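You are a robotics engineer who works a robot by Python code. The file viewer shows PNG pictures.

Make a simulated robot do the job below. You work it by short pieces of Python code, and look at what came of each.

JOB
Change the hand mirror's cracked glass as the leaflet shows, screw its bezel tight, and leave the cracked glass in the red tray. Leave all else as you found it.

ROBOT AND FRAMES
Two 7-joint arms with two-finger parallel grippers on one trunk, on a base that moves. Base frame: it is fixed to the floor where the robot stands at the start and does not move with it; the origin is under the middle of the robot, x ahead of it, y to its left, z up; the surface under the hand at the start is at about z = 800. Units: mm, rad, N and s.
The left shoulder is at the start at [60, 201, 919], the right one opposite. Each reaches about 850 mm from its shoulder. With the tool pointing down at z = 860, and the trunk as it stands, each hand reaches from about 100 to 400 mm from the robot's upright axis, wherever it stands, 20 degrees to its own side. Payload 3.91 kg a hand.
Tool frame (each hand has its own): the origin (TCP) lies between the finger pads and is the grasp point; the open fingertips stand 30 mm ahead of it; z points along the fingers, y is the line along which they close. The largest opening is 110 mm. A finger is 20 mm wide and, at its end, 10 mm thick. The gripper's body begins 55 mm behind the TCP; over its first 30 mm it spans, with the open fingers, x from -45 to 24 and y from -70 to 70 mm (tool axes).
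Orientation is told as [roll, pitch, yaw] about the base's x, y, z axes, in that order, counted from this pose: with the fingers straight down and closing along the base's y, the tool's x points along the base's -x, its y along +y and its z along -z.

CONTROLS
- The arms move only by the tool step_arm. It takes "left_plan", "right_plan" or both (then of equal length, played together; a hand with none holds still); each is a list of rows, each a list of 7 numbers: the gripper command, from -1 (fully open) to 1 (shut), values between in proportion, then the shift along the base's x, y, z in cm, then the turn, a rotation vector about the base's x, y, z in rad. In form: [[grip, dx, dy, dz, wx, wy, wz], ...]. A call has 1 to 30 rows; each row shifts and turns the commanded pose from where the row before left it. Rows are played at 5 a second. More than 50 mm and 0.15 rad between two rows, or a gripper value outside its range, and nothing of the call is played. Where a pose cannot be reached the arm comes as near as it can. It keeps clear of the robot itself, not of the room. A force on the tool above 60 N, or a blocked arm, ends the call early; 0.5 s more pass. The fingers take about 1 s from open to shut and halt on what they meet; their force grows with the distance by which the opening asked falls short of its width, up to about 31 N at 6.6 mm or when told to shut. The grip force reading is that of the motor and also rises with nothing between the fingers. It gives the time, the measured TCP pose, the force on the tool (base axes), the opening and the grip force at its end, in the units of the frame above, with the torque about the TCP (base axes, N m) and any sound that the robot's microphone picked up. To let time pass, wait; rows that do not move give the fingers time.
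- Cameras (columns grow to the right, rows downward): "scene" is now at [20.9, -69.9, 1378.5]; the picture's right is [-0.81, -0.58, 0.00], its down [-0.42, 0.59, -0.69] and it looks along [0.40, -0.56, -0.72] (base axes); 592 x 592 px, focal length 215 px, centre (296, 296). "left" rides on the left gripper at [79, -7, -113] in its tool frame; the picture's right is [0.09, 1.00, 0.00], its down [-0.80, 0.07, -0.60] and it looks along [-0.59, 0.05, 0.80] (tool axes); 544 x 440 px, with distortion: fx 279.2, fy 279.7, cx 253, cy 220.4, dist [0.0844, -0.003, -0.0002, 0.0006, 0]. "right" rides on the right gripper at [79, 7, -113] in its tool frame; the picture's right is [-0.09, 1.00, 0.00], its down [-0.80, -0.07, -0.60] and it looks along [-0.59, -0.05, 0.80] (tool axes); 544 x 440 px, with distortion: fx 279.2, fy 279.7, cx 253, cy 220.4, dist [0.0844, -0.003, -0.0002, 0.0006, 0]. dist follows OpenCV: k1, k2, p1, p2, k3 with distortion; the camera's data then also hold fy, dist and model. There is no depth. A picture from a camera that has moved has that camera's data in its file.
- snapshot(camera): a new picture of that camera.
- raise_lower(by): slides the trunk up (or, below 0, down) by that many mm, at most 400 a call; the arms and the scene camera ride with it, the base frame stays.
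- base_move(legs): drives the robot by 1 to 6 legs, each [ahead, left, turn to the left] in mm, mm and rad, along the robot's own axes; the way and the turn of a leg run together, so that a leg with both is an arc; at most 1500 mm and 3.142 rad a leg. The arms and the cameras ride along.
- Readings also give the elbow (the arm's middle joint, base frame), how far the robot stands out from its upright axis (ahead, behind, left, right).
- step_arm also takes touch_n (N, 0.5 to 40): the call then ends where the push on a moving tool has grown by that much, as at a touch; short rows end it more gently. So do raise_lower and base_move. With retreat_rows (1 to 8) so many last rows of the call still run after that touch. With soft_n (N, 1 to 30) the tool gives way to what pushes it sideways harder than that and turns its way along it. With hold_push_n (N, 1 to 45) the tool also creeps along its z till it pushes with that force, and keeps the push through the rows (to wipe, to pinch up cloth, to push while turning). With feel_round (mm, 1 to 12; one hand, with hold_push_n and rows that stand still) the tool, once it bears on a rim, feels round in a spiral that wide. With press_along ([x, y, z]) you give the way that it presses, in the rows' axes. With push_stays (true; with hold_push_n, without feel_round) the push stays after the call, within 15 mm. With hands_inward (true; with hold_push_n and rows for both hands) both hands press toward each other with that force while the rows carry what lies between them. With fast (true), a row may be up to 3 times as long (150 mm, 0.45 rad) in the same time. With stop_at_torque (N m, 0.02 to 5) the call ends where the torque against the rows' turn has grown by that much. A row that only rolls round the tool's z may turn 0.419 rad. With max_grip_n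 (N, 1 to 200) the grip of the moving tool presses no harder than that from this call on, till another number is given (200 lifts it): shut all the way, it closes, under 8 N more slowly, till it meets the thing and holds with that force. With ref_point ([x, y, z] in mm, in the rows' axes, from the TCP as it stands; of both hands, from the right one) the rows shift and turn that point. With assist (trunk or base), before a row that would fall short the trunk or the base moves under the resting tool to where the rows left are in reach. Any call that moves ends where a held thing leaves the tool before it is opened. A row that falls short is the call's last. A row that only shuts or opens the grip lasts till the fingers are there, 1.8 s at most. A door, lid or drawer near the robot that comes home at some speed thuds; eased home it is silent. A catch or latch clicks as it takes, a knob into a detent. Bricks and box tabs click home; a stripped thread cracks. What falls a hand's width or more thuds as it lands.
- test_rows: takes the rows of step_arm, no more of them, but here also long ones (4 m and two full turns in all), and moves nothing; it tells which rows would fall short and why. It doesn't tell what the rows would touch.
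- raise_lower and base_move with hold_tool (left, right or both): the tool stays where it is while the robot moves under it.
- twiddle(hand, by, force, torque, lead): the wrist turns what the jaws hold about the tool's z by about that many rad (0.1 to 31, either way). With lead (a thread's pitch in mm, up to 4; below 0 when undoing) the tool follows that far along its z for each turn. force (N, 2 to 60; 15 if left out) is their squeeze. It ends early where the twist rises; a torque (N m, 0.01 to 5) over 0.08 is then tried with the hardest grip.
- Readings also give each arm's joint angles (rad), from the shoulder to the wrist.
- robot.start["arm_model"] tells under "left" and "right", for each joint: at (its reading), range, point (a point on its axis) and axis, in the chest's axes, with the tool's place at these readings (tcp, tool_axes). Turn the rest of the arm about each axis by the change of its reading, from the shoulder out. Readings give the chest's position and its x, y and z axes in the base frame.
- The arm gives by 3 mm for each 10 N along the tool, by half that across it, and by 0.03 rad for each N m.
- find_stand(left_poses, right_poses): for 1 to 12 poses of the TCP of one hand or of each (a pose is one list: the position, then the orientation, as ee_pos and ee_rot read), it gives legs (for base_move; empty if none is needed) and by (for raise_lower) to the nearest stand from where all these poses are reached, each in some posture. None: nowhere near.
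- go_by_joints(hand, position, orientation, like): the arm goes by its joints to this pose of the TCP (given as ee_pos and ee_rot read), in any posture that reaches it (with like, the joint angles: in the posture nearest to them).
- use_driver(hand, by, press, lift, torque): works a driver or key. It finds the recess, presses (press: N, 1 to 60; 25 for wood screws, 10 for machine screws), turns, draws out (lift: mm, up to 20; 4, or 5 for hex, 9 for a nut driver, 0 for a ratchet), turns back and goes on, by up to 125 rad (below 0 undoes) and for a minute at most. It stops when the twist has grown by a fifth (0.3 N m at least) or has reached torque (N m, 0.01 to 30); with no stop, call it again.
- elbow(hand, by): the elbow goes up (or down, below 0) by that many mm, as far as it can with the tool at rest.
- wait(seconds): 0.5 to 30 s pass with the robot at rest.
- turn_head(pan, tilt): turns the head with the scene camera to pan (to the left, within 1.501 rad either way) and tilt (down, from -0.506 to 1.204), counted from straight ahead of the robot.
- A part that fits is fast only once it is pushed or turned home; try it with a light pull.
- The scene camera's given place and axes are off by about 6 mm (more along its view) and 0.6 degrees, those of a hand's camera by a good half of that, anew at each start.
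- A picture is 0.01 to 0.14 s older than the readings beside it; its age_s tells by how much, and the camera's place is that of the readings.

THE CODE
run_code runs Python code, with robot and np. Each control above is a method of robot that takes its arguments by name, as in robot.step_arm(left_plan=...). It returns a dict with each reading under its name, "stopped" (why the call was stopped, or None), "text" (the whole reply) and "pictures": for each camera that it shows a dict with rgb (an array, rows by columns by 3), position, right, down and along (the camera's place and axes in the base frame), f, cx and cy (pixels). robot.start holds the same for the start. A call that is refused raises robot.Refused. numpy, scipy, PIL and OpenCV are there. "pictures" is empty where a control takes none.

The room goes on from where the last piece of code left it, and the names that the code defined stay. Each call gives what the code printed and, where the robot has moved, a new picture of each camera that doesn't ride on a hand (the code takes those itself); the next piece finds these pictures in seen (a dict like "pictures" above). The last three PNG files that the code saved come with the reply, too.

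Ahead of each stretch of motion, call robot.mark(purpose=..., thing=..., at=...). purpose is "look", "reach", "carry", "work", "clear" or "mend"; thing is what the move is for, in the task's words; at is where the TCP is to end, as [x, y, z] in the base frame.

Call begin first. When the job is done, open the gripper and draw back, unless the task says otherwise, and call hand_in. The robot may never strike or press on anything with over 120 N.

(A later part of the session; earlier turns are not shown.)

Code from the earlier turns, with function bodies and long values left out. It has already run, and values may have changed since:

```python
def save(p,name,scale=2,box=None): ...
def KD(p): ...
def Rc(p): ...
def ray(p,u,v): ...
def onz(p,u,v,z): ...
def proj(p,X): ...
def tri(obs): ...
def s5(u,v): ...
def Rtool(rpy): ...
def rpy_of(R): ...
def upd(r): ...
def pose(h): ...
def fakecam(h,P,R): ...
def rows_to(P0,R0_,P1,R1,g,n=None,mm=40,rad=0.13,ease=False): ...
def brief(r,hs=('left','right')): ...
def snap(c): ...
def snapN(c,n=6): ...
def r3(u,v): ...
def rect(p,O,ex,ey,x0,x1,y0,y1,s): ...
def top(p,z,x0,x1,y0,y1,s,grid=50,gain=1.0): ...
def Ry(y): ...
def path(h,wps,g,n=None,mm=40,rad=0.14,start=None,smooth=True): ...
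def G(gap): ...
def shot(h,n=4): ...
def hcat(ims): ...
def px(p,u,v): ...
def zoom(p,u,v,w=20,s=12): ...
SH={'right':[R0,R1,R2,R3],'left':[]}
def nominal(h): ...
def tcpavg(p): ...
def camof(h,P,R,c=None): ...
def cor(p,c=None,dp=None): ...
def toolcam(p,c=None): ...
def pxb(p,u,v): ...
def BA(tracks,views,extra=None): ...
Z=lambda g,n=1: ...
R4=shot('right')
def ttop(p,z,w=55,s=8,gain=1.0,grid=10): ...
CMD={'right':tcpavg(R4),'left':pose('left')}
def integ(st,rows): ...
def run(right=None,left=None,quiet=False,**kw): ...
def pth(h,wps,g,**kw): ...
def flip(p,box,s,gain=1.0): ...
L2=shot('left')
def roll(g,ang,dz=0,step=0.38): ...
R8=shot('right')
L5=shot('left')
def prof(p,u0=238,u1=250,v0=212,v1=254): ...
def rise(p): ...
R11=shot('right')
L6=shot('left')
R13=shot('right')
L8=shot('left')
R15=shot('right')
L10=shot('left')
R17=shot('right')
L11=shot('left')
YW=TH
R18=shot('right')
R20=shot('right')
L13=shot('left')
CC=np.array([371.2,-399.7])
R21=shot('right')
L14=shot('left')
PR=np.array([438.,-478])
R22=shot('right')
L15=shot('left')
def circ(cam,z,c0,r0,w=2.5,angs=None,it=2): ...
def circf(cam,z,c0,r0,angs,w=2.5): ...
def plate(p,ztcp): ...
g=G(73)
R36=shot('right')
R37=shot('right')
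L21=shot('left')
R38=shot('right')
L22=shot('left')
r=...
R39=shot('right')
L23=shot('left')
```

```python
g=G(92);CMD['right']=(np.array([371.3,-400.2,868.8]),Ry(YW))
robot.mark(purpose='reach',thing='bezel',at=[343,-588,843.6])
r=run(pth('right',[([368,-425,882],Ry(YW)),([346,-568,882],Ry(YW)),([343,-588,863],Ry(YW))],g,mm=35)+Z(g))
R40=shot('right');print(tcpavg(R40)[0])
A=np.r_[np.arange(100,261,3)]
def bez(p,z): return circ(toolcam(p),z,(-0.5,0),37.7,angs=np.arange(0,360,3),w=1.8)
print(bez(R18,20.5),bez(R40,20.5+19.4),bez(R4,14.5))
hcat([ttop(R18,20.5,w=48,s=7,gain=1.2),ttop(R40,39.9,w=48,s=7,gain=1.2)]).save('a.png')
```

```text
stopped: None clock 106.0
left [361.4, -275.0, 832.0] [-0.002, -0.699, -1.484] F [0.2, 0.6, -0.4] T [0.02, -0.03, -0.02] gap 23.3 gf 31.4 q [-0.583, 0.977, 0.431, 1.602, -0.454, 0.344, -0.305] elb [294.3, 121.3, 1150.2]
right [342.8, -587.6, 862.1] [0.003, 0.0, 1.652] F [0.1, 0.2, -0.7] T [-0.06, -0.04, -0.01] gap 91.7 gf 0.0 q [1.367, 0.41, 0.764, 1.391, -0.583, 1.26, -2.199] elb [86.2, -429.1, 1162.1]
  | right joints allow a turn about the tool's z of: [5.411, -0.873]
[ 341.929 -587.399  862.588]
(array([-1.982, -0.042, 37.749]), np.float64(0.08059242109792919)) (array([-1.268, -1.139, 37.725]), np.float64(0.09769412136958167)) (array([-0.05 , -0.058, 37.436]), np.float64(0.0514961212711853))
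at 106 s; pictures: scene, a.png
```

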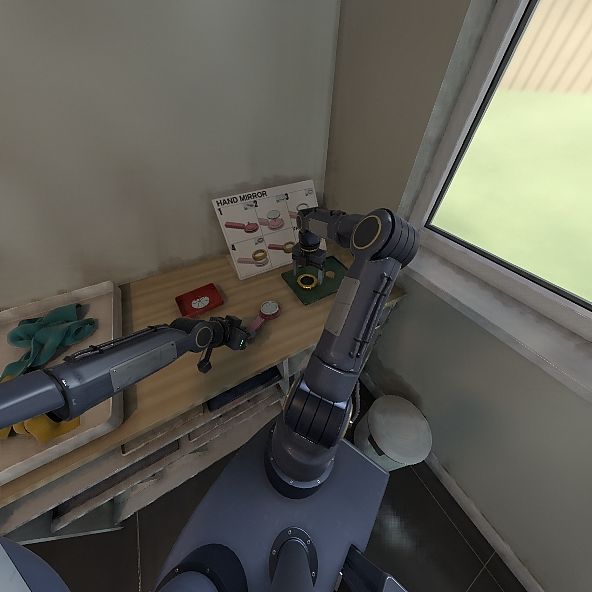

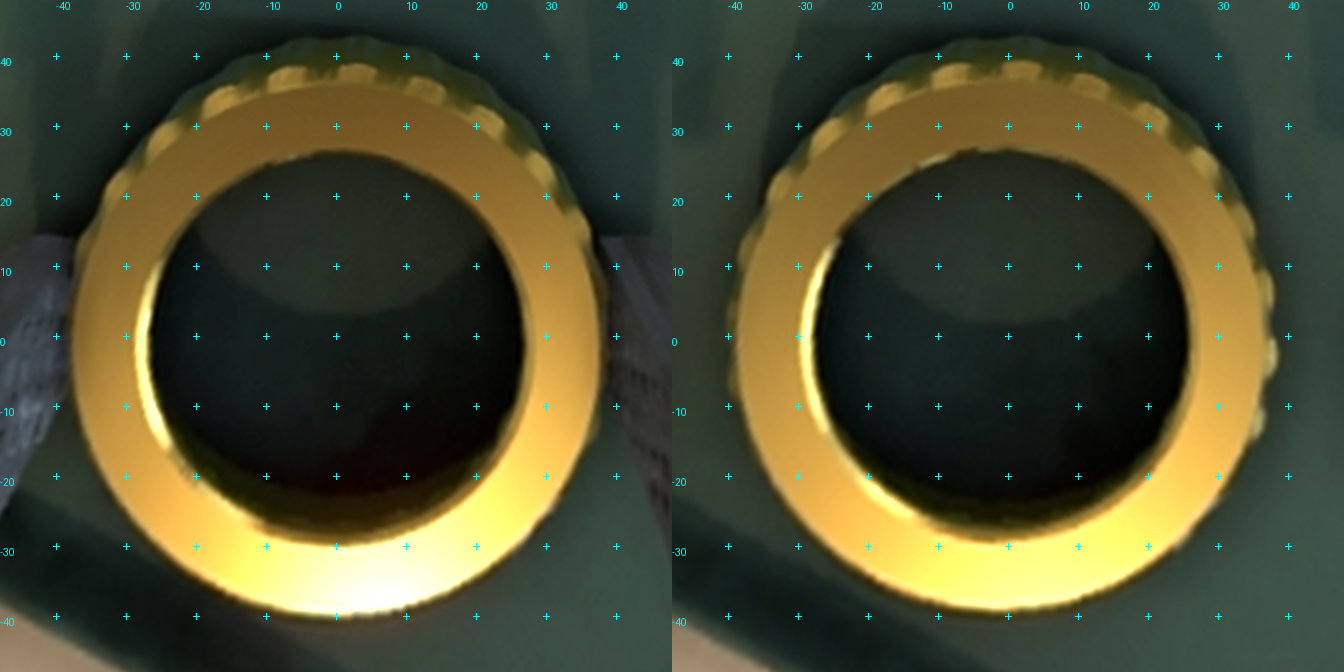

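```python
r=run(pth('right',[([344.0,-587.2,843.8],Ry(YW))],G(90),n=3)+Z(G(90))+Z(1,2),max_grip_n=200)
R41=shot('right');print(tcpavg(R41)[0],bez(R41,20))
if 75<r['right_finger_gap']<79:
    YS=2.85
    a=pth('right',[([344,-587,860],Ry(YW))],1,n=2)
    b=path('right',[([348,-562,888],Ry(YW+0.15)),([369,-415,892],Ry(YS-0.1)),([371.3,-400.2,882],Ry(YS))],1,mm=30,start=integ(CMD['right'],a))
    c=path('right',[([371.3,-400.2,868],Ry(YS))],1,n=2,start=integ(CMD['right'],a+b))
    t=robot.test_rows(right_plan=a+b+c)['text'];print(t)
    if 'every row' in t:
        robot.mark(purpose='carry',thing='bezel',at=[371.3,-400.2,849])
        r=run(a+b+c+Z(1))
R42=shot('right');SH['right'].append(R42);print(tcpavg(R42)[0],bez(R42,20),plate(R42,868));L24=shot('left')
print('ref13',bez(R13,20),plate(R13,848));print('ref15',bez(R15,20),plate(R15,848.2));print('ref17',bez(R17,20),plate(R17,851))
hcat([ttop(R13,20,w=52,s=7,gain=1.2),ttop(R42,20,w=52,s=7,gain=1.2)]).save('a.png');hcat([flip(p,(215,195,280,260),10,1.3) for p in(L23,L24)]).save('l.png');ttop(R42,47.5,w=52,s=8,gain=1.4).save('b.png')
```

```text
stopped: None clock 108.2
left [361.4, -275.1, 831.9] [-0.002, -0.699, -1.484] F [0.1, -1.0, 0.3] T [0.03, -0.06, 0.02] gap 23.3 gf 31.2 q [-0.583, 0.977, 0.431, 1.602, -0.454, 0.344, -0.305] elb [294.3, 121.3, 1150.2]
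right [343.8, -587.0, 844.8] [0.003, 0.002, 1.652] F [-0.2, -0.3, -0.4] T [-0.01, -0.01, 0.0] gap 76.9 gf 31.2 q [1.358, 0.436, 0.747, 1.414, -0.604, 1.215, -2.182] elb [92.3, -437.5, 1160.8]
  | right joints allow a turn about the tool's z of: [5.585, -0.873]
[ 342.9   -587.245  843.921] (array([-0.677, -0.116, 37.611]), np.float64(0.09915202800776868))
every row is in reach
stopped: None clock 111.2
left [361.4, -275.1, 831.9] [-0.002, -0.699, -1.484] F [1.4, 0.2, 0.3] T [0.02, -0.03, 0.02] gap 23.3 gf 31.2 q [-0.583, 0.977, 0.431, 1.602, -0.454, 0.342, -0.305] elb [292.8, 120.1, 1148.4]
right [370.9, -401.0, 868.3] [0.001, 0.001, 2.843] F [-0.2, 0.5, 0.4] T [-0.03, -0.01, 0.01] gap 76.9 gf 30.9 q [1.292, 0.251, 1.042, 1.826, -0.613, 1.155, -2.875] elb [83.6, -388.8, 1200.2]
  | right joints allow a turn about the tool's z of: [5.934, -0.524]
[ 370.517 -400.4    868.279] (array([-0.708, -0.093, 37.59 ]), np.float64(0.10178315351323874)) (array([-0.183,  0.028]), np.float64(0.2791992291414047))
ref13 (array([-1.26 , -0.061, 37.502]), np.float64(0.05728140929856451)) (array([-0.77 ,  0.048]), np.float64(0.36005554143949325))
ref15 (array([-1.632, -0.007, 37.559]), np.float64(0.05600735002955304)) (array([-1.099, -0.6  ]), np.float64(0.42009485612530284))
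ref17 (array([-1.643, -0.007, 37.537]), np.float64(0.07488619801129914)) (array([0.28 , 1.109]), np.float64(0.10519117186558447))
at 111 s; pictures: scene, a.png, l.png, b.png
```

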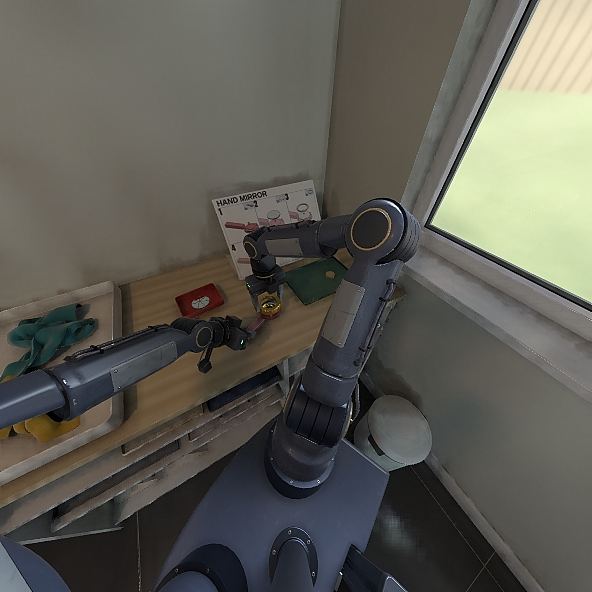

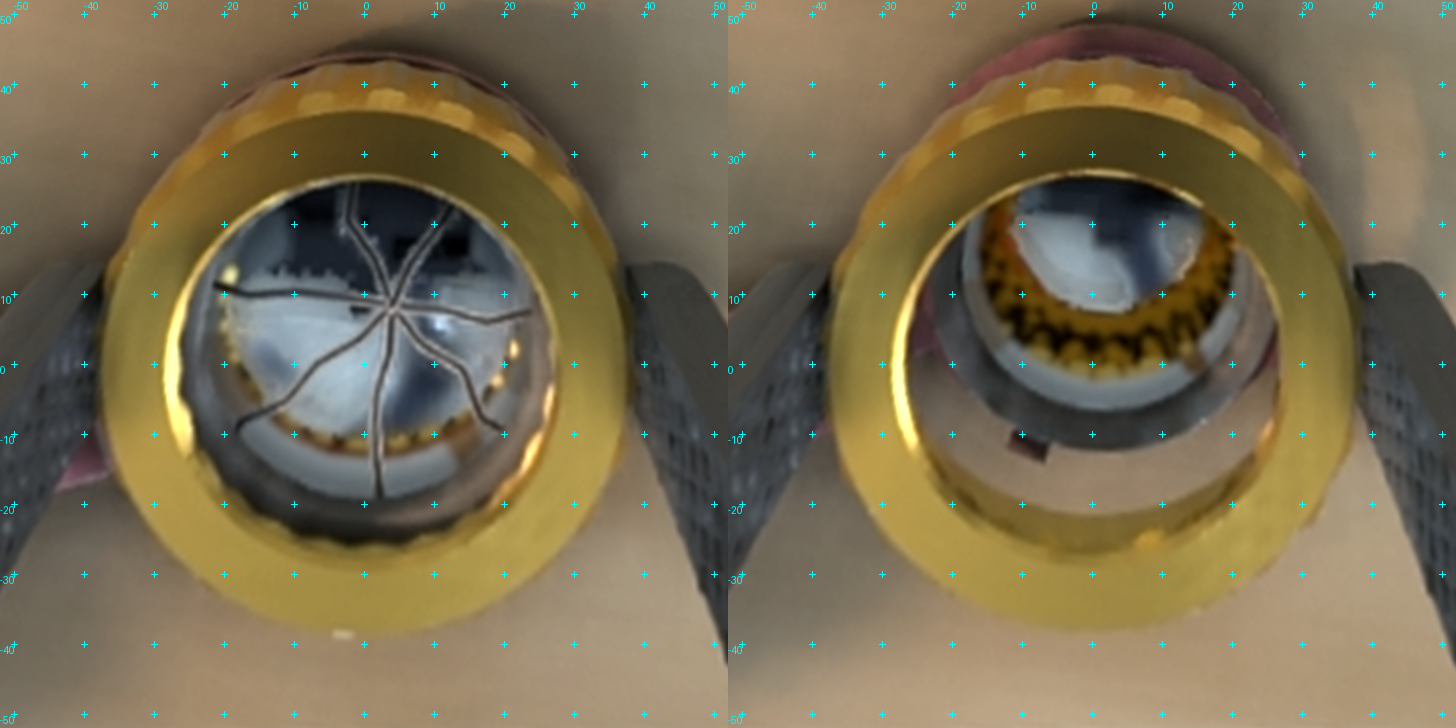

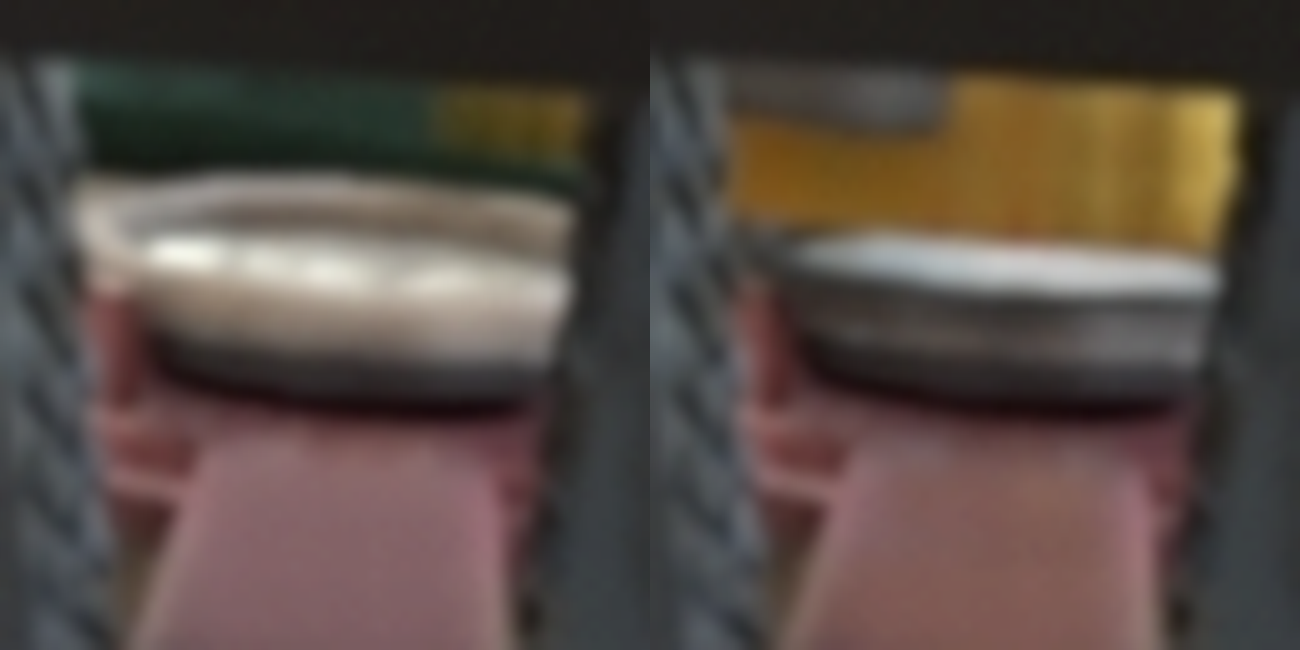

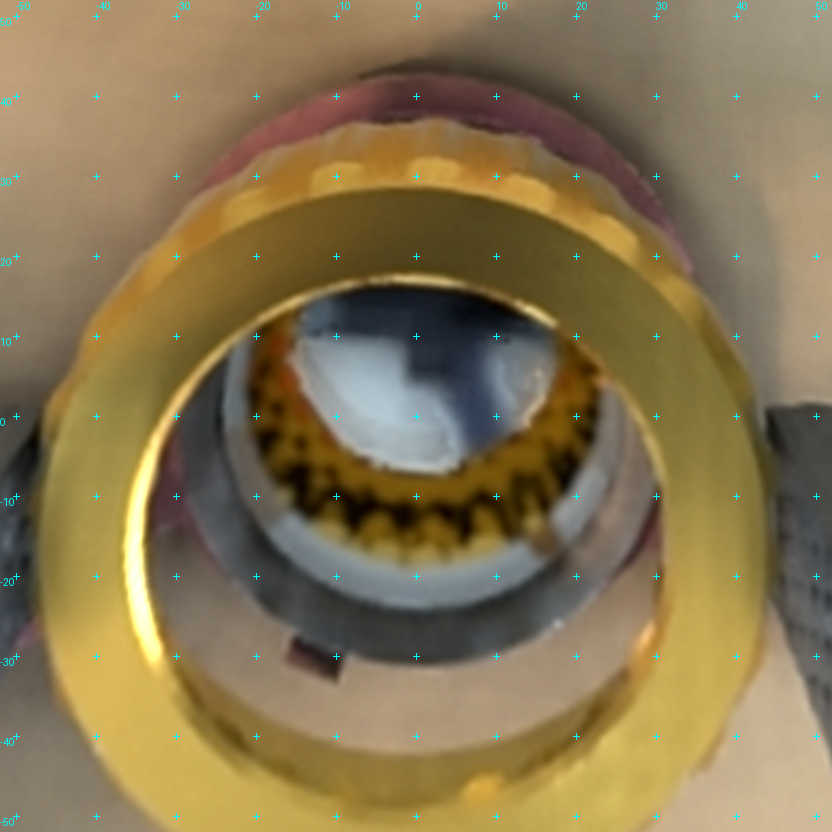

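```python
r=run([[1,0,0,-0.25,0,0,0]]*5+[[1,0,0,-0.12,0,0,0]]*9,touch_n=4.0)
R43=shot('right');SH['right'].append(R43);zz=tcpavg(R43)[0];print(zz,bez(R43,20),plate(R43,zz[2]));L25=shot('left')
for p in(L2,L8,L10,L11,L25):print(rise(p)[14:])
hcat([ttop(R13,20,w=52,s=7,gain=1.2),ttop(R43,20,w=52,s=7,gain=1.2)]).save('a.png');hcat([flip(p,(215,195,280,260),8,1.3) for p in(L10,L11,L25)]).save('l.png')
```

```text
stopped: stopped in row 13 (right hand): the force on the tool changed by as much as was asked; the commanded pose now lies on the row's line, as far along as the tool got clock 114.2
left [361.3, -275.1, 832.0] [-0.002, -0.699, -1.484] F [0.4, 0.8, -0.3] T [0.02, -0.01, -0.03] gap 23.3 gf 31.0 q [-0.583, 0.979, 0.431, 1.6, -0.454, 0.346, -0.305] elb [292.8, 120.1, 1148.4]
right [370.1, -401.6, 849.1] [0.003, 0.001, 2.843] F [0.1, 0.5, 0.8] T [-0.04, 0.04, 0.02] gap 76.9 gf 30.7 q [1.271, 0.29, 1.014, 1.854, -0.661, 1.115, -2.84] elb [89.8, -400.1, 1191.7]
  | right joints allow a turn about the tool's z of: [6.109, -0.524]
  | stopped in row 13 (right hand): the force on the tool changed by as much as was asked; the commanded pose now lies on the row's line, as far along as the tool got
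[ 370.315 -400.242  849.221] (array([-0.581, -0.095, 37.517]), np.float64(0.08070848351034954)) (array([-0.239,  0.117]), np.float64(0.5395511167723654))
[71 75 80 85 88 83 68 47 29 19 16 17 21 25 32 40 45 41 30 16  3 -4 -8 -8 -6 -3  0  3]
[54 54 56 59 65 74 82 85 77 60 41 26 17 14 16 21 28 34 34 29 19  9  1 -3 -4 -2  0  3]
[70 72 73 74 76 80 86 91 91 80 63 45 32 26 26 30 37 45 50 48 38 24 12  3 -1 -1  2  4]
[68 69 70 71 72 73 75 78 84 91 96 93 81 62 46 39 40 44 49 54 59 58 48 34 19  9  4  3]
[63 63 64 65 68 72 79 87 90 84 68 48 31 22 21 26 34 40 43 43 36 26 13  4 -1 -1  2  3]
at 114 s; pictures: scene, a.png, l.png
```

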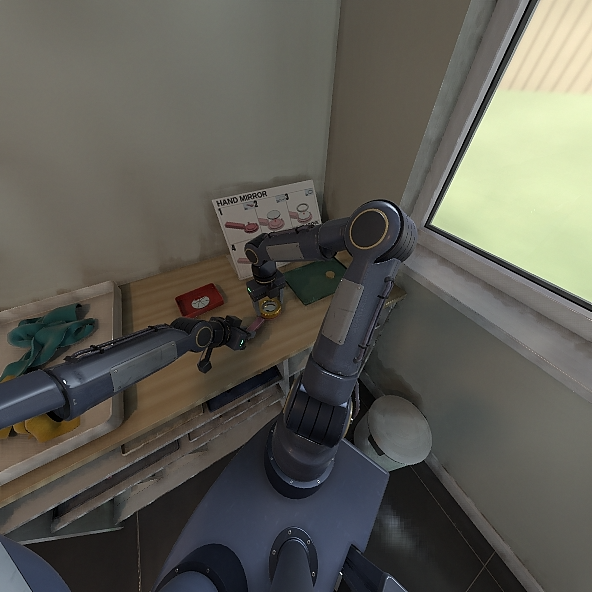

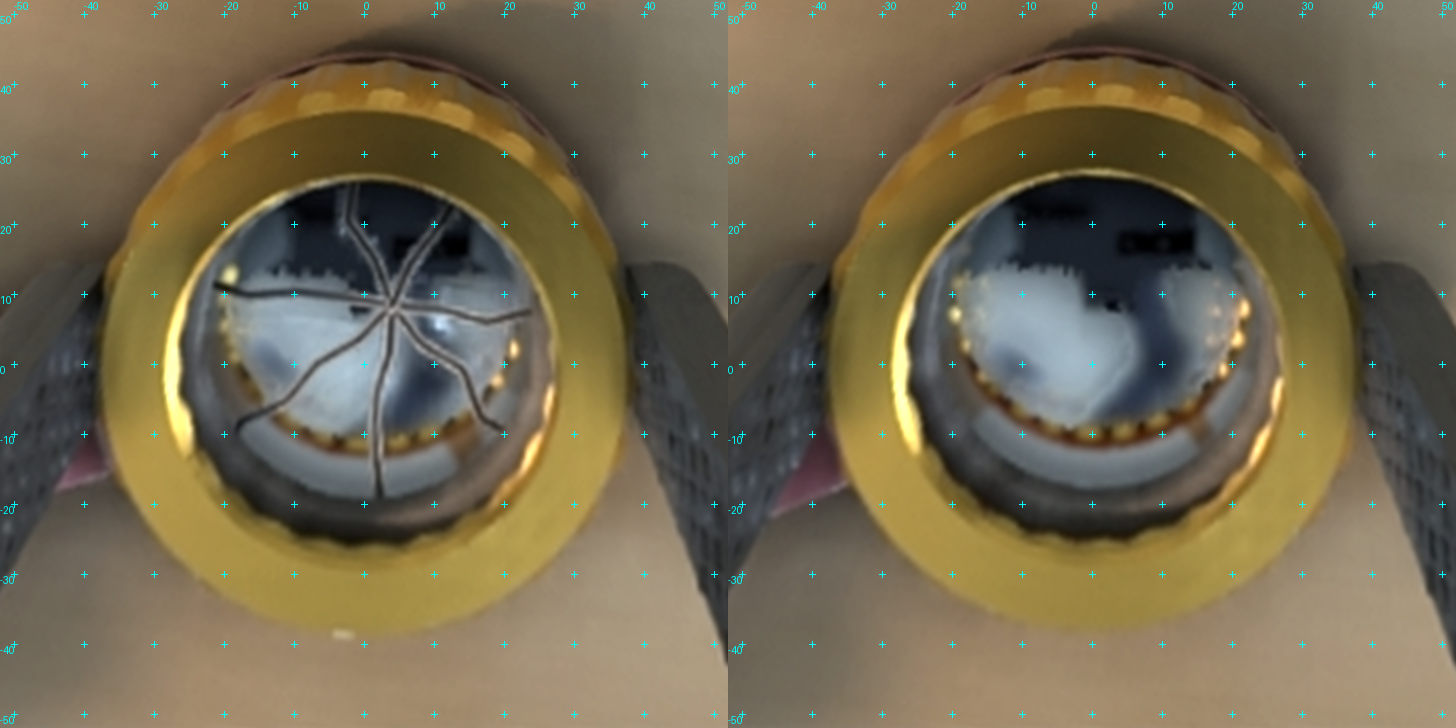

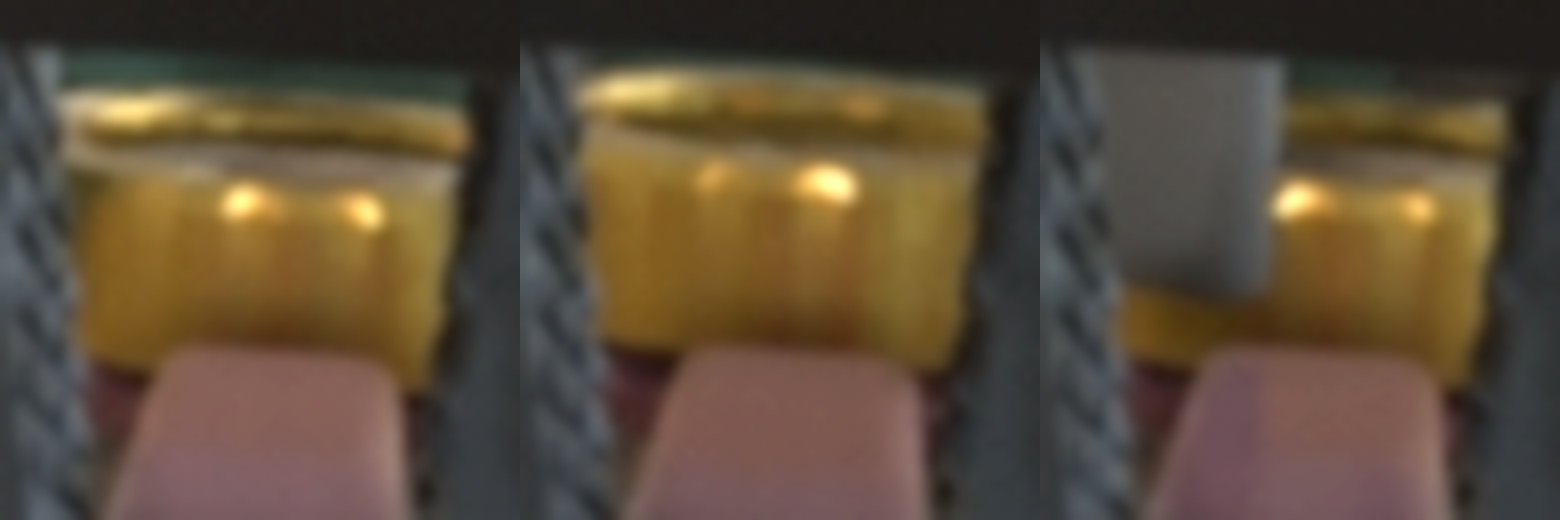

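```python
CMD['right']=(np.array([371.3,-400.2,849.0]),Ry(YS))
robot.mark(purpose='work',thing='bezel',at=[371.3,-400.2,846])
r=run([[1,0,0,-0.08,0,0,0]]+roll(1,-1.3,-0.3,0.22),stop_at_torque=0.3);IN=1.3
L26=shot('left');print(rise(L26)[14:])
if not r['stopped']:
    r=run(roll(1,-4.45,-1.0,0.33)+Z(1),stop_at_torque=0.3);IN+=4.45
R44=shot('right');zz=tcpavg(R44)[0];print(zz,bez(R44,20),plate(R44,zz[2]));L27=shot('left')
hcat([ttop(R11,20,w=52,s=7,gain=1.2),ttop(R44,20,w=52,s=7,gain=1.2)]).save('a.png');hcat([flip(p,(215,195,280,260),8,1.3) for p in(L26,L6,L27)]).save('l.png')
```

```text
stopped: None clock 116.2
left [361.4, -274.8, 831.9] [-0.002, -0.699, -1.484] F [0.0, -0.2, -0.2] T [0.08, -0.02, 0.04] gap 23.3 gf 31.2 q [-0.583, 0.979, 0.429, 1.6, -0.454, 0.344, -0.304] elb [292.8, 120.1, 1148.4]
right [370.3, -401.6, 848.8] [0.003, 0.002, 1.546] F [-0.8, -0.2, 2.4] T [-0.04, 0.0, 0.07] gap 76.9 gf 31.0 q [1.073, 0.234, 0.759, 1.85, -0.569, 1.072, -1.618] elb [96.9, -379.1, 1204.7]
  | right joints allow a turn about the tool's z of: [4.712, -1.745]
[67 68 70 71 74 78 85 90 90 81 64 45 32 25 24 27 34 42 47 47 40 28 14  3 -2 -2  0  3]
stopped: None clock 119.6
left [361.4, -274.9, 831.9] [-0.002, -0.699, -1.483] F [1.3, 1.8, 0.2] T [0.06, 0.02, 0.01] gap 23.3 gf 30.8 q [-0.585, 0.977, 0.429, 1.6, -0.454, 0.346, -0.304] elb [292.8, 120.1, 1148.4]
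right [371.2, -400.1, 848.2] [0.001, 0.002, -2.91] F [-0.9, 0.2, 5.4] T [-0.07, -0.04, 0.08] gap 76.9 gf 30.5 q [0.635, 0.182, 0.243, 1.854, -0.436, 1.009, 2.724] elb [108.2, -348.2, 1219.0]
  | right joints allow a turn about the tool's z of: [0.349, -6.283]
[ 371.255 -399.9    847.664] (array([-0.559, -0.08 , 37.516]), np.float64(0.050591888432187204)) (array([-0.158, -0.626]), np.float64(0.790385333934676))
at 120 s; pictures: scene, a.png, l.png
```

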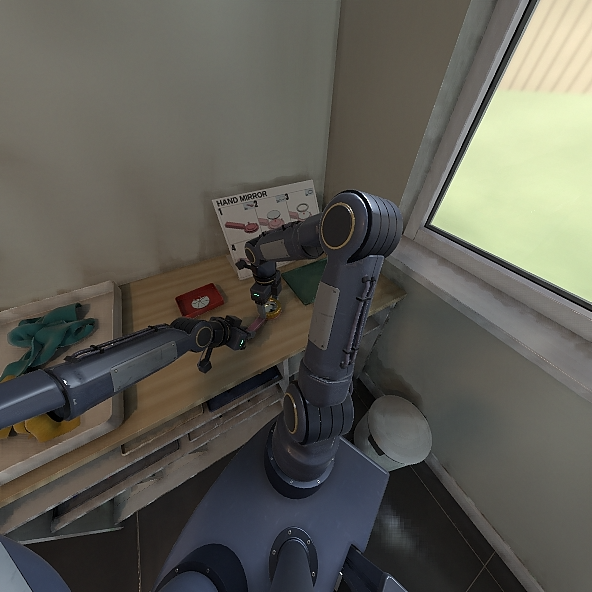

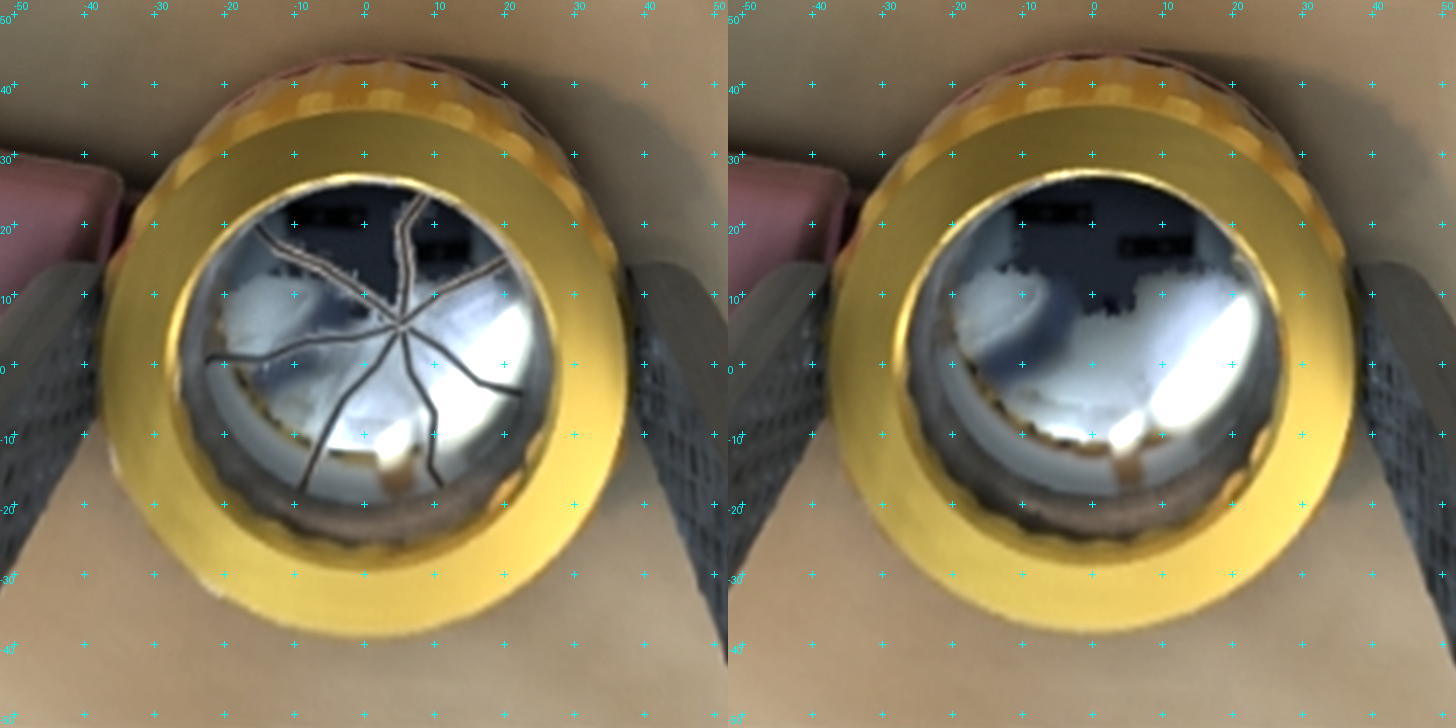

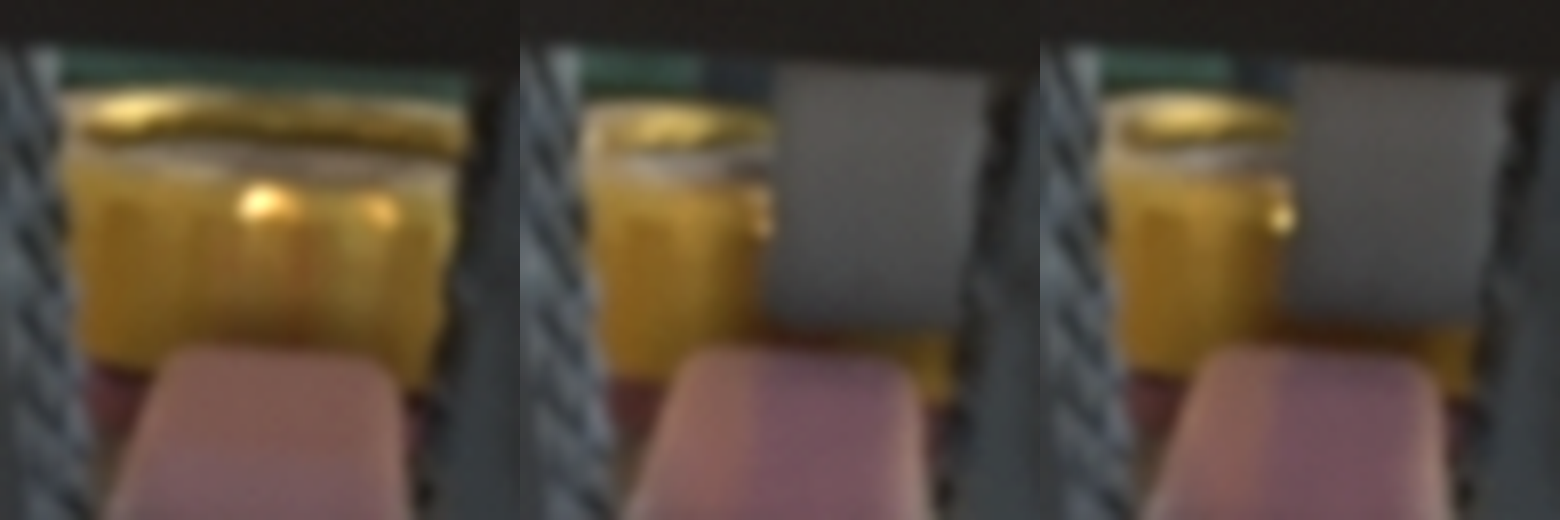

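```python
g=G(90)
r=run([[g,0,0,0.08,0,0,0]]+Z(g)+roll(g,5.76)+Z(g)+Z(1,2))
L28=shot('left');R45=shot('right');print(tcpavg(R45)[0],bez(R45,20))
for p in(L2,L5,L8,L25,L28):print(rise(p)[14:])
r=run(roll(1,-5.76,-1.4,0.33)+Z(1),stop_at_torque=0.3);IN+=5.76
R46=shot('right');zz=tcpavg(R46)[0];print(zz,bez(R46,20),CMD['right'][0]);L29=shot('left')
hcat([ttop(R8,20,w=52,s=7,gain=1.2),ttop(R46,20,w=52,s=7,gain=1.2)]).save('a.png');hcat([flip(p,(215,195,280,260),8,1.3) for p in(L28,L27,L29)]).save('l.png')
```

```text
stopped: None clock 125.4
left [361.5, -275.0, 832.0] [-0.004, -0.699, -1.483] F [0.6, -0.8, 0.3] T [0.02, 0.0, 0.02] gap 23.3 gf 31.0 q [-0.583, 0.977, 0.431, 1.6, -0.452, 0.346, -0.304] elb [294.3, 121.0, 1150.0]
right [371.3, -400.4, 847.9] [0.0, 0.002, 2.858] F [-0.6, 0.2, 0.5] T [0.0, -0.02, 0.02] gap 77.1 gf 30.5 q [1.244, 0.283, 0.976, 1.852, -0.642, 1.107, -2.868] elb [90.0, -396.1, 1195.4]
  | right joints allow a turn about the tool's z of: [6.109, -0.524]
[ 371.076 -400.067  847.46 ] (array([-0.585, -0.097, 37.606]), np.float64(0.056187551300290295))
[71 75 80 85 88 83 68 47 29 19 16 17 21 25 32 40 45 41 30 16  3 -4 -8 -8 -6 -3  0  3]
[64 66 68 75 84 92 93 82 62 41 25 17 14 15 22 32 42 44 38 26 14  4 -2 -4 -3 -1  2  3]
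[54 54 56 59 65 74 82 85 77 60 41 26 17 14 16 21 28 34 34 29 19  9  1 -3 -4 -2  0  3]
[63 63 64 65 68 72 79 87 90 84 68 48 31 22 21 26 34 40 43 43 36 26 13  4 -1 -1  2  3]
[60 62 63 66 72 80 89 90 80 61 40 25 17 15 18 24 32 38 38 31 20 10  2 -2 -3 -1  1  3]
stopped: None clock 129.5
left [361.4, -274.9, 832.0] [-0.002, -0.699, -1.484] F [0.1, 0.7, -0.1] T [0.04, 0.0, 0.0] gap 23.3 gf 30.3 q [-0.585, 0.977, 0.431, 1.6, -0.454, 0.346, -0.304] elb [294.3, 121.0, 1150.0]
right [370.7, -400.1, 846.4] [-0.004, -0.001, -2.909] F [-1.4, -0.3, 3.5] T [-0.06, 0.02, 0.03] gap 77.1 gf 30.8 q [0.567, 0.182, 0.161, 1.852, -0.414, 1.004, 2.704] elb [109.3, -346.0, 1218.2]
  | right joints allow a turn about the tool's z of: [0.349, -6.283]
[ 370.017 -399.903  847.004] (array([-0.574, -0.068, 37.612]), np.float64(0.0547266635822119)) [ 371.3 -400.2  846.3]
at 129 s; pictures: scene, a.png, l.png
```

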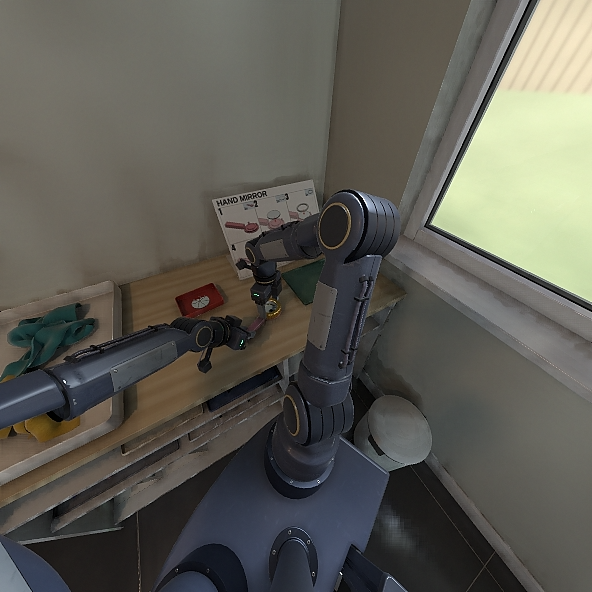

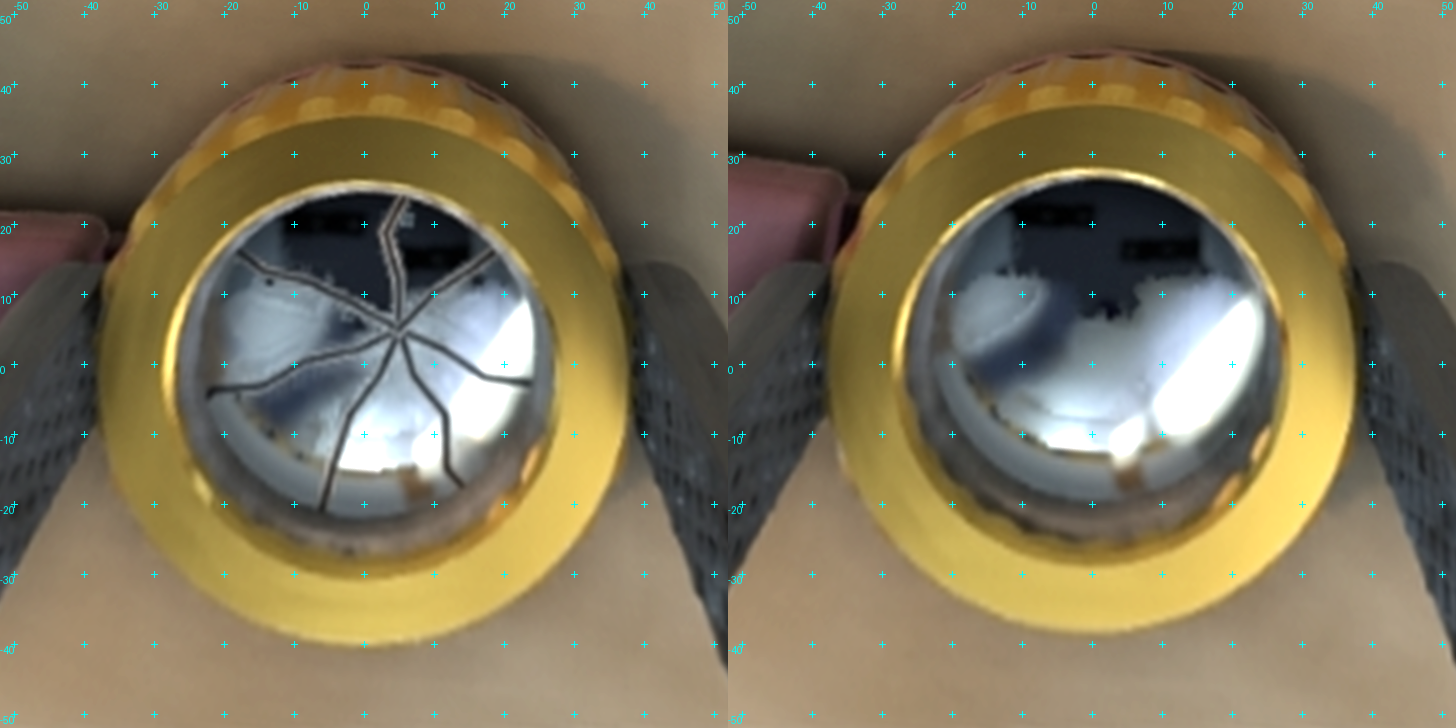

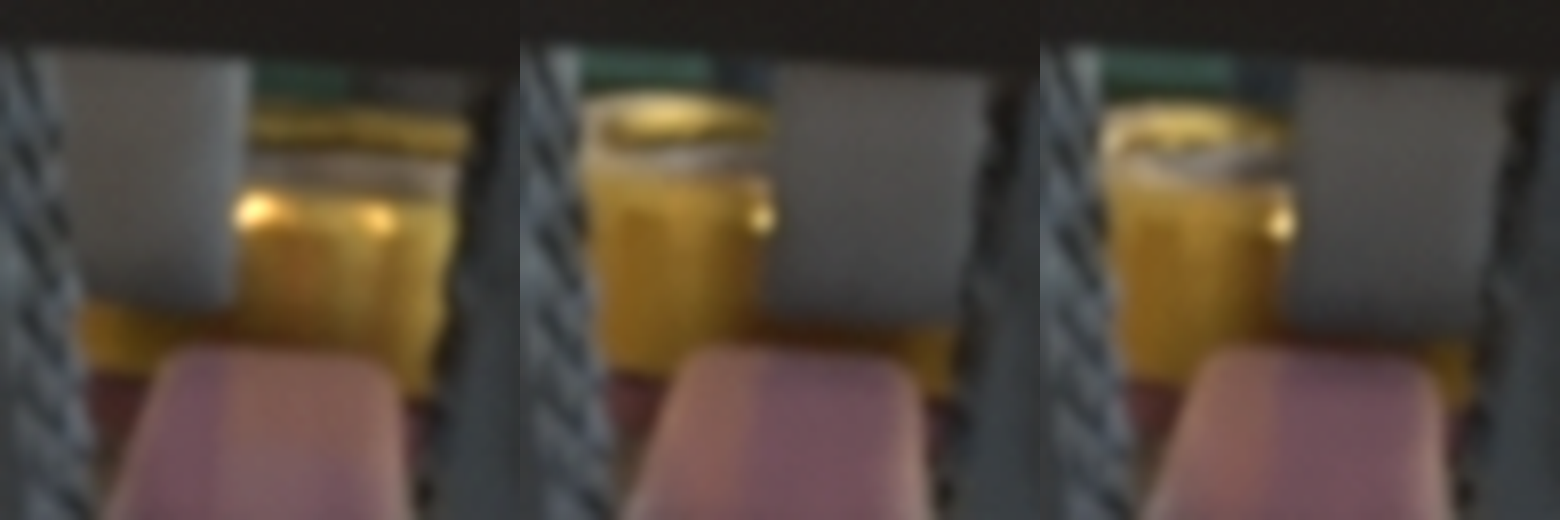

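```python
r=run([[g,0,0,0.07,0,0,0]]+Z(g)+roll(g,5.76)+Z(g)+Z(1,2))
L30=shot('left');R47=shot('right');print(tcpavg(R47)[0],bez(R47,20))
for p in(L2,L28,L30):print(rise(p)[14:])
r=run(roll(1,-1.8,-0.4,0.3)+roll(1,-3.3,-0.7,0.15),stop_at_torque=0.25)
R48=shot('right');zz=tcpavg(R48)[0];print(zz,bez(R48,20),CMD['right'][0]);L31=shot('left');print(rise(L31)[14:])
hcat([ttop(R8,20,w=52,s=7,gain=1.2),ttop(R48,20,w=52,s=7,gain=1.2)]).save('a.png');hcat([flip(p,(215,195,280,260),8,1.3) for p in(L2,L30,L31)]).save('l.png')
```

```text
stopped: None clock 135.2
left [361.3, -275.3, 832.0] [-0.002, -0.699, -1.484] F [0.3, -0.3, -0.8] T [0.04, -0.01, 0.0] gap 23.3 gf 30.6 q [-0.585, 0.977, 0.429, 1.6, -0.454, 0.344, -0.304] elb [292.0, 120.5, 1151.4]
right [370.9, -400.5, 846.2] [-0.001, -0.001, 2.86] F [0.1, 0.8, 0.1] T [-0.06, -0.05, -0.04] gap 76.1 gf 31.2 q [1.239, 0.283, 0.969, 1.854, -0.648, 1.101, -2.868] elb [89.1, -397.7, 1194.2]
  | right joints allow a turn about the tool's z of: [6.109, -0.524]
[ 370.788 -400.293  845.416] (array([-0.995, -0.132, 37.673]), np.float64(0.058977631849899126))
[71 75 80 85 88 83 68 47 29 19 16 17 21 25 32 40 45 41 30 16  3 -4 -8 -8 -6 -3  0  3]
[60 62 63 66 72 80 89 90 80 61 40 25 17 15 18 24 32 38 38 31 20 10  2 -2 -3 -1  1  3]
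[59 61 64 71 80 85 82 68 48 28 16 11 11 13 18 26 34 36 29 18  7 -1 -5 -6 -4 -2  1  3]
stopped: stopped in row 22 (right hand): the torque grew by the amount asked; the commanded pose is now the measured one clock 140.0
left [360.8, -275.2, 832.0] [-0.003, -0.697, -1.479] F [-1.1, -0.8, 0.4] T [0.05, 0.01, 0.14] gap 23.3 gf 30.8 q [-0.59, 0.976, 0.426, 1.604, -0.452, 0.34, -0.298] elb [294.5, 119.2, 1151.4]
right [372.1, -400.3, 846.5] [-0.001, 0.008, -1.104] F [2.4, 1.4, -0.5] T [-0.07, -0.02, -0.3] gap 75.9 gf 30.3 q [0.782, 0.195, 0.403, 1.852, -0.468, 1.025, 0.942] elb [108.1, -362.2, 1216.8]
  | right joints allow a turn about the tool's z of: [2.094, -4.538]
  | stopped in row 22 (right hand): the torque grew by the amount asked; the commanded pose is now the measured one
[ 371.213 -400.637  846.192] (array([-0.508, -0.086, 37.726]), np.float64(0.07505839895426902)) [ 372.1 -400.3  846.5]
[71 74 79 86 90 87 74 54 34 21 17 18 21 26 33 41 46 44 34 19  6 -3 -6 -7 -6 -2  1  3]
at 140 s; pictures: scene, a.png, l.png
```

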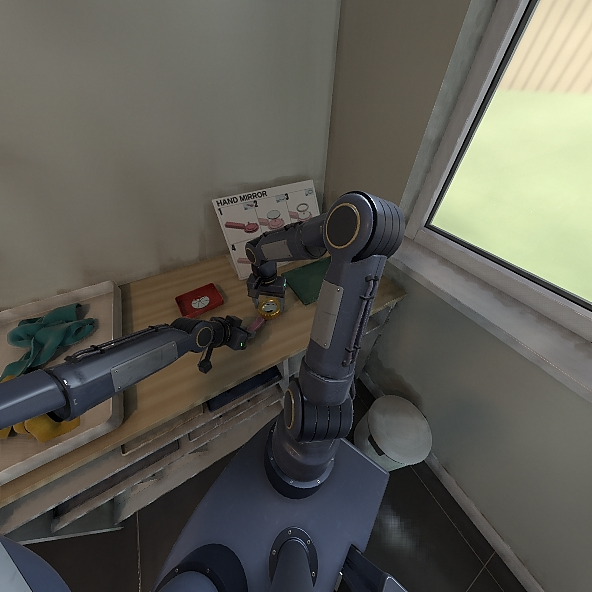

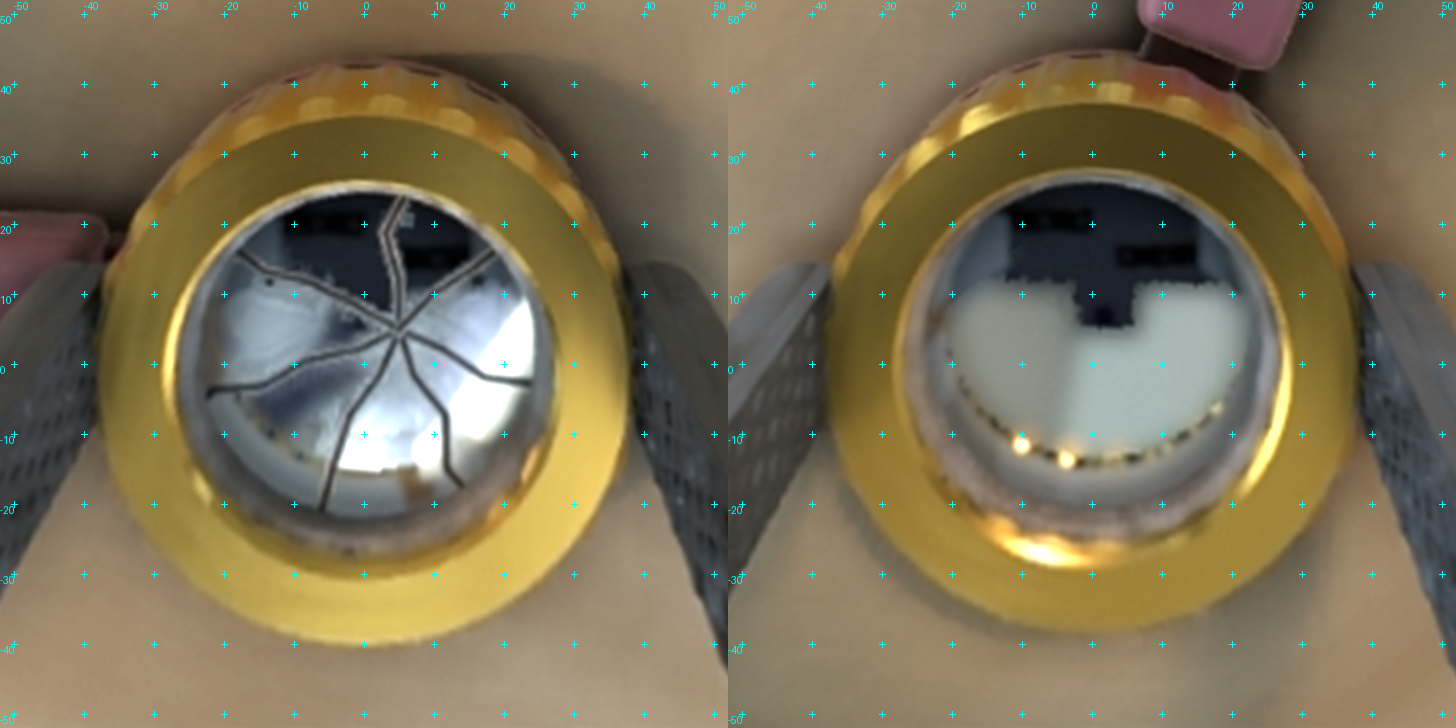

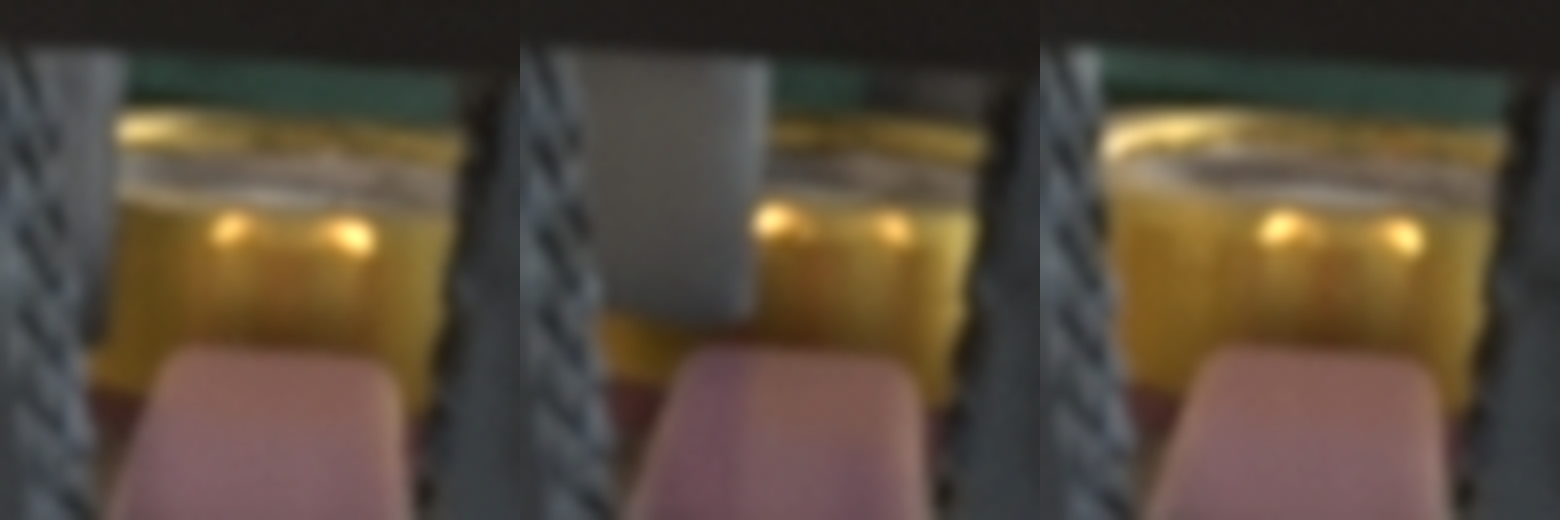

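```python
CMD['right']=(np.array([371.3,-400.4,846.0]),CMD['right'][1])
for k in range(8):
    st=0.12 if k==0 else 0.06
    r=run([[1,0,0,-0.04 if k==0 else 0,0,0,-st]]+Z(1,2),quiet=True)
    print(k,r['right_ee_rot'],r['right_force'],r['right_torque'],r['left_ee_rot'],r['left_torque'],r['right_finger_gap'],[l for l in r['text'].splitlines() if 'sound' in l or 'hear' in l])
    if r['right_torque'][2]>0.52 or r['stopped']:break
R49=shot('right');L32=shot('left');print(rise(L2)[14:]);print(rise(L32)[14:])
hcat([ttop(R48,20,w=52,s=7,gain=1.2),ttop(R49,20,w=52,s=7,gain=1.2)]).save('a.png')
```

```text
0 [0.0, 0.005, -1.204] [-0.8, -0.7, -0.4] [-0.03, -0.01, 0.4] [-0.002, -0.699, -1.492] [0.01, -0.06, -0.16] 75.9 []
1 [-0.004, 0.007, -1.265] [-1.5, -0.7, 0.1] [-0.04, 0.01, 0.46] [-0.004, -0.699, -1.492] [-0.05, 0.04, -0.16] 75.9 []
2 [0.0, 0.007, -1.318] [-2.4, -0.4, 0.3] [-0.02, -0.02, 0.49] [-0.004, -0.699, -1.492] [-0.04, 0.01, -0.2] 75.9 []
3 [-0.002, 0.008, -1.374] [-2.7, -0.6, 1.0] [-0.01, -0.05, 0.72] [-0.005, -0.697, -1.496] [0.0, 0.03, -0.28] 75.9 []
[71 75 80 85 88 83 68 47 29 19 16 17 21 25 32 40 45 41 30 16  3 -4 -8 -8 -6 -3  0  3]
[68 72 77 84 88 85 71 52 32 20 15 17 20 24 30 38 44 42 33 19  6 -2 -6 -7 -6 -3  0  3]
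at 143 s; pictures: scene, a.png
```

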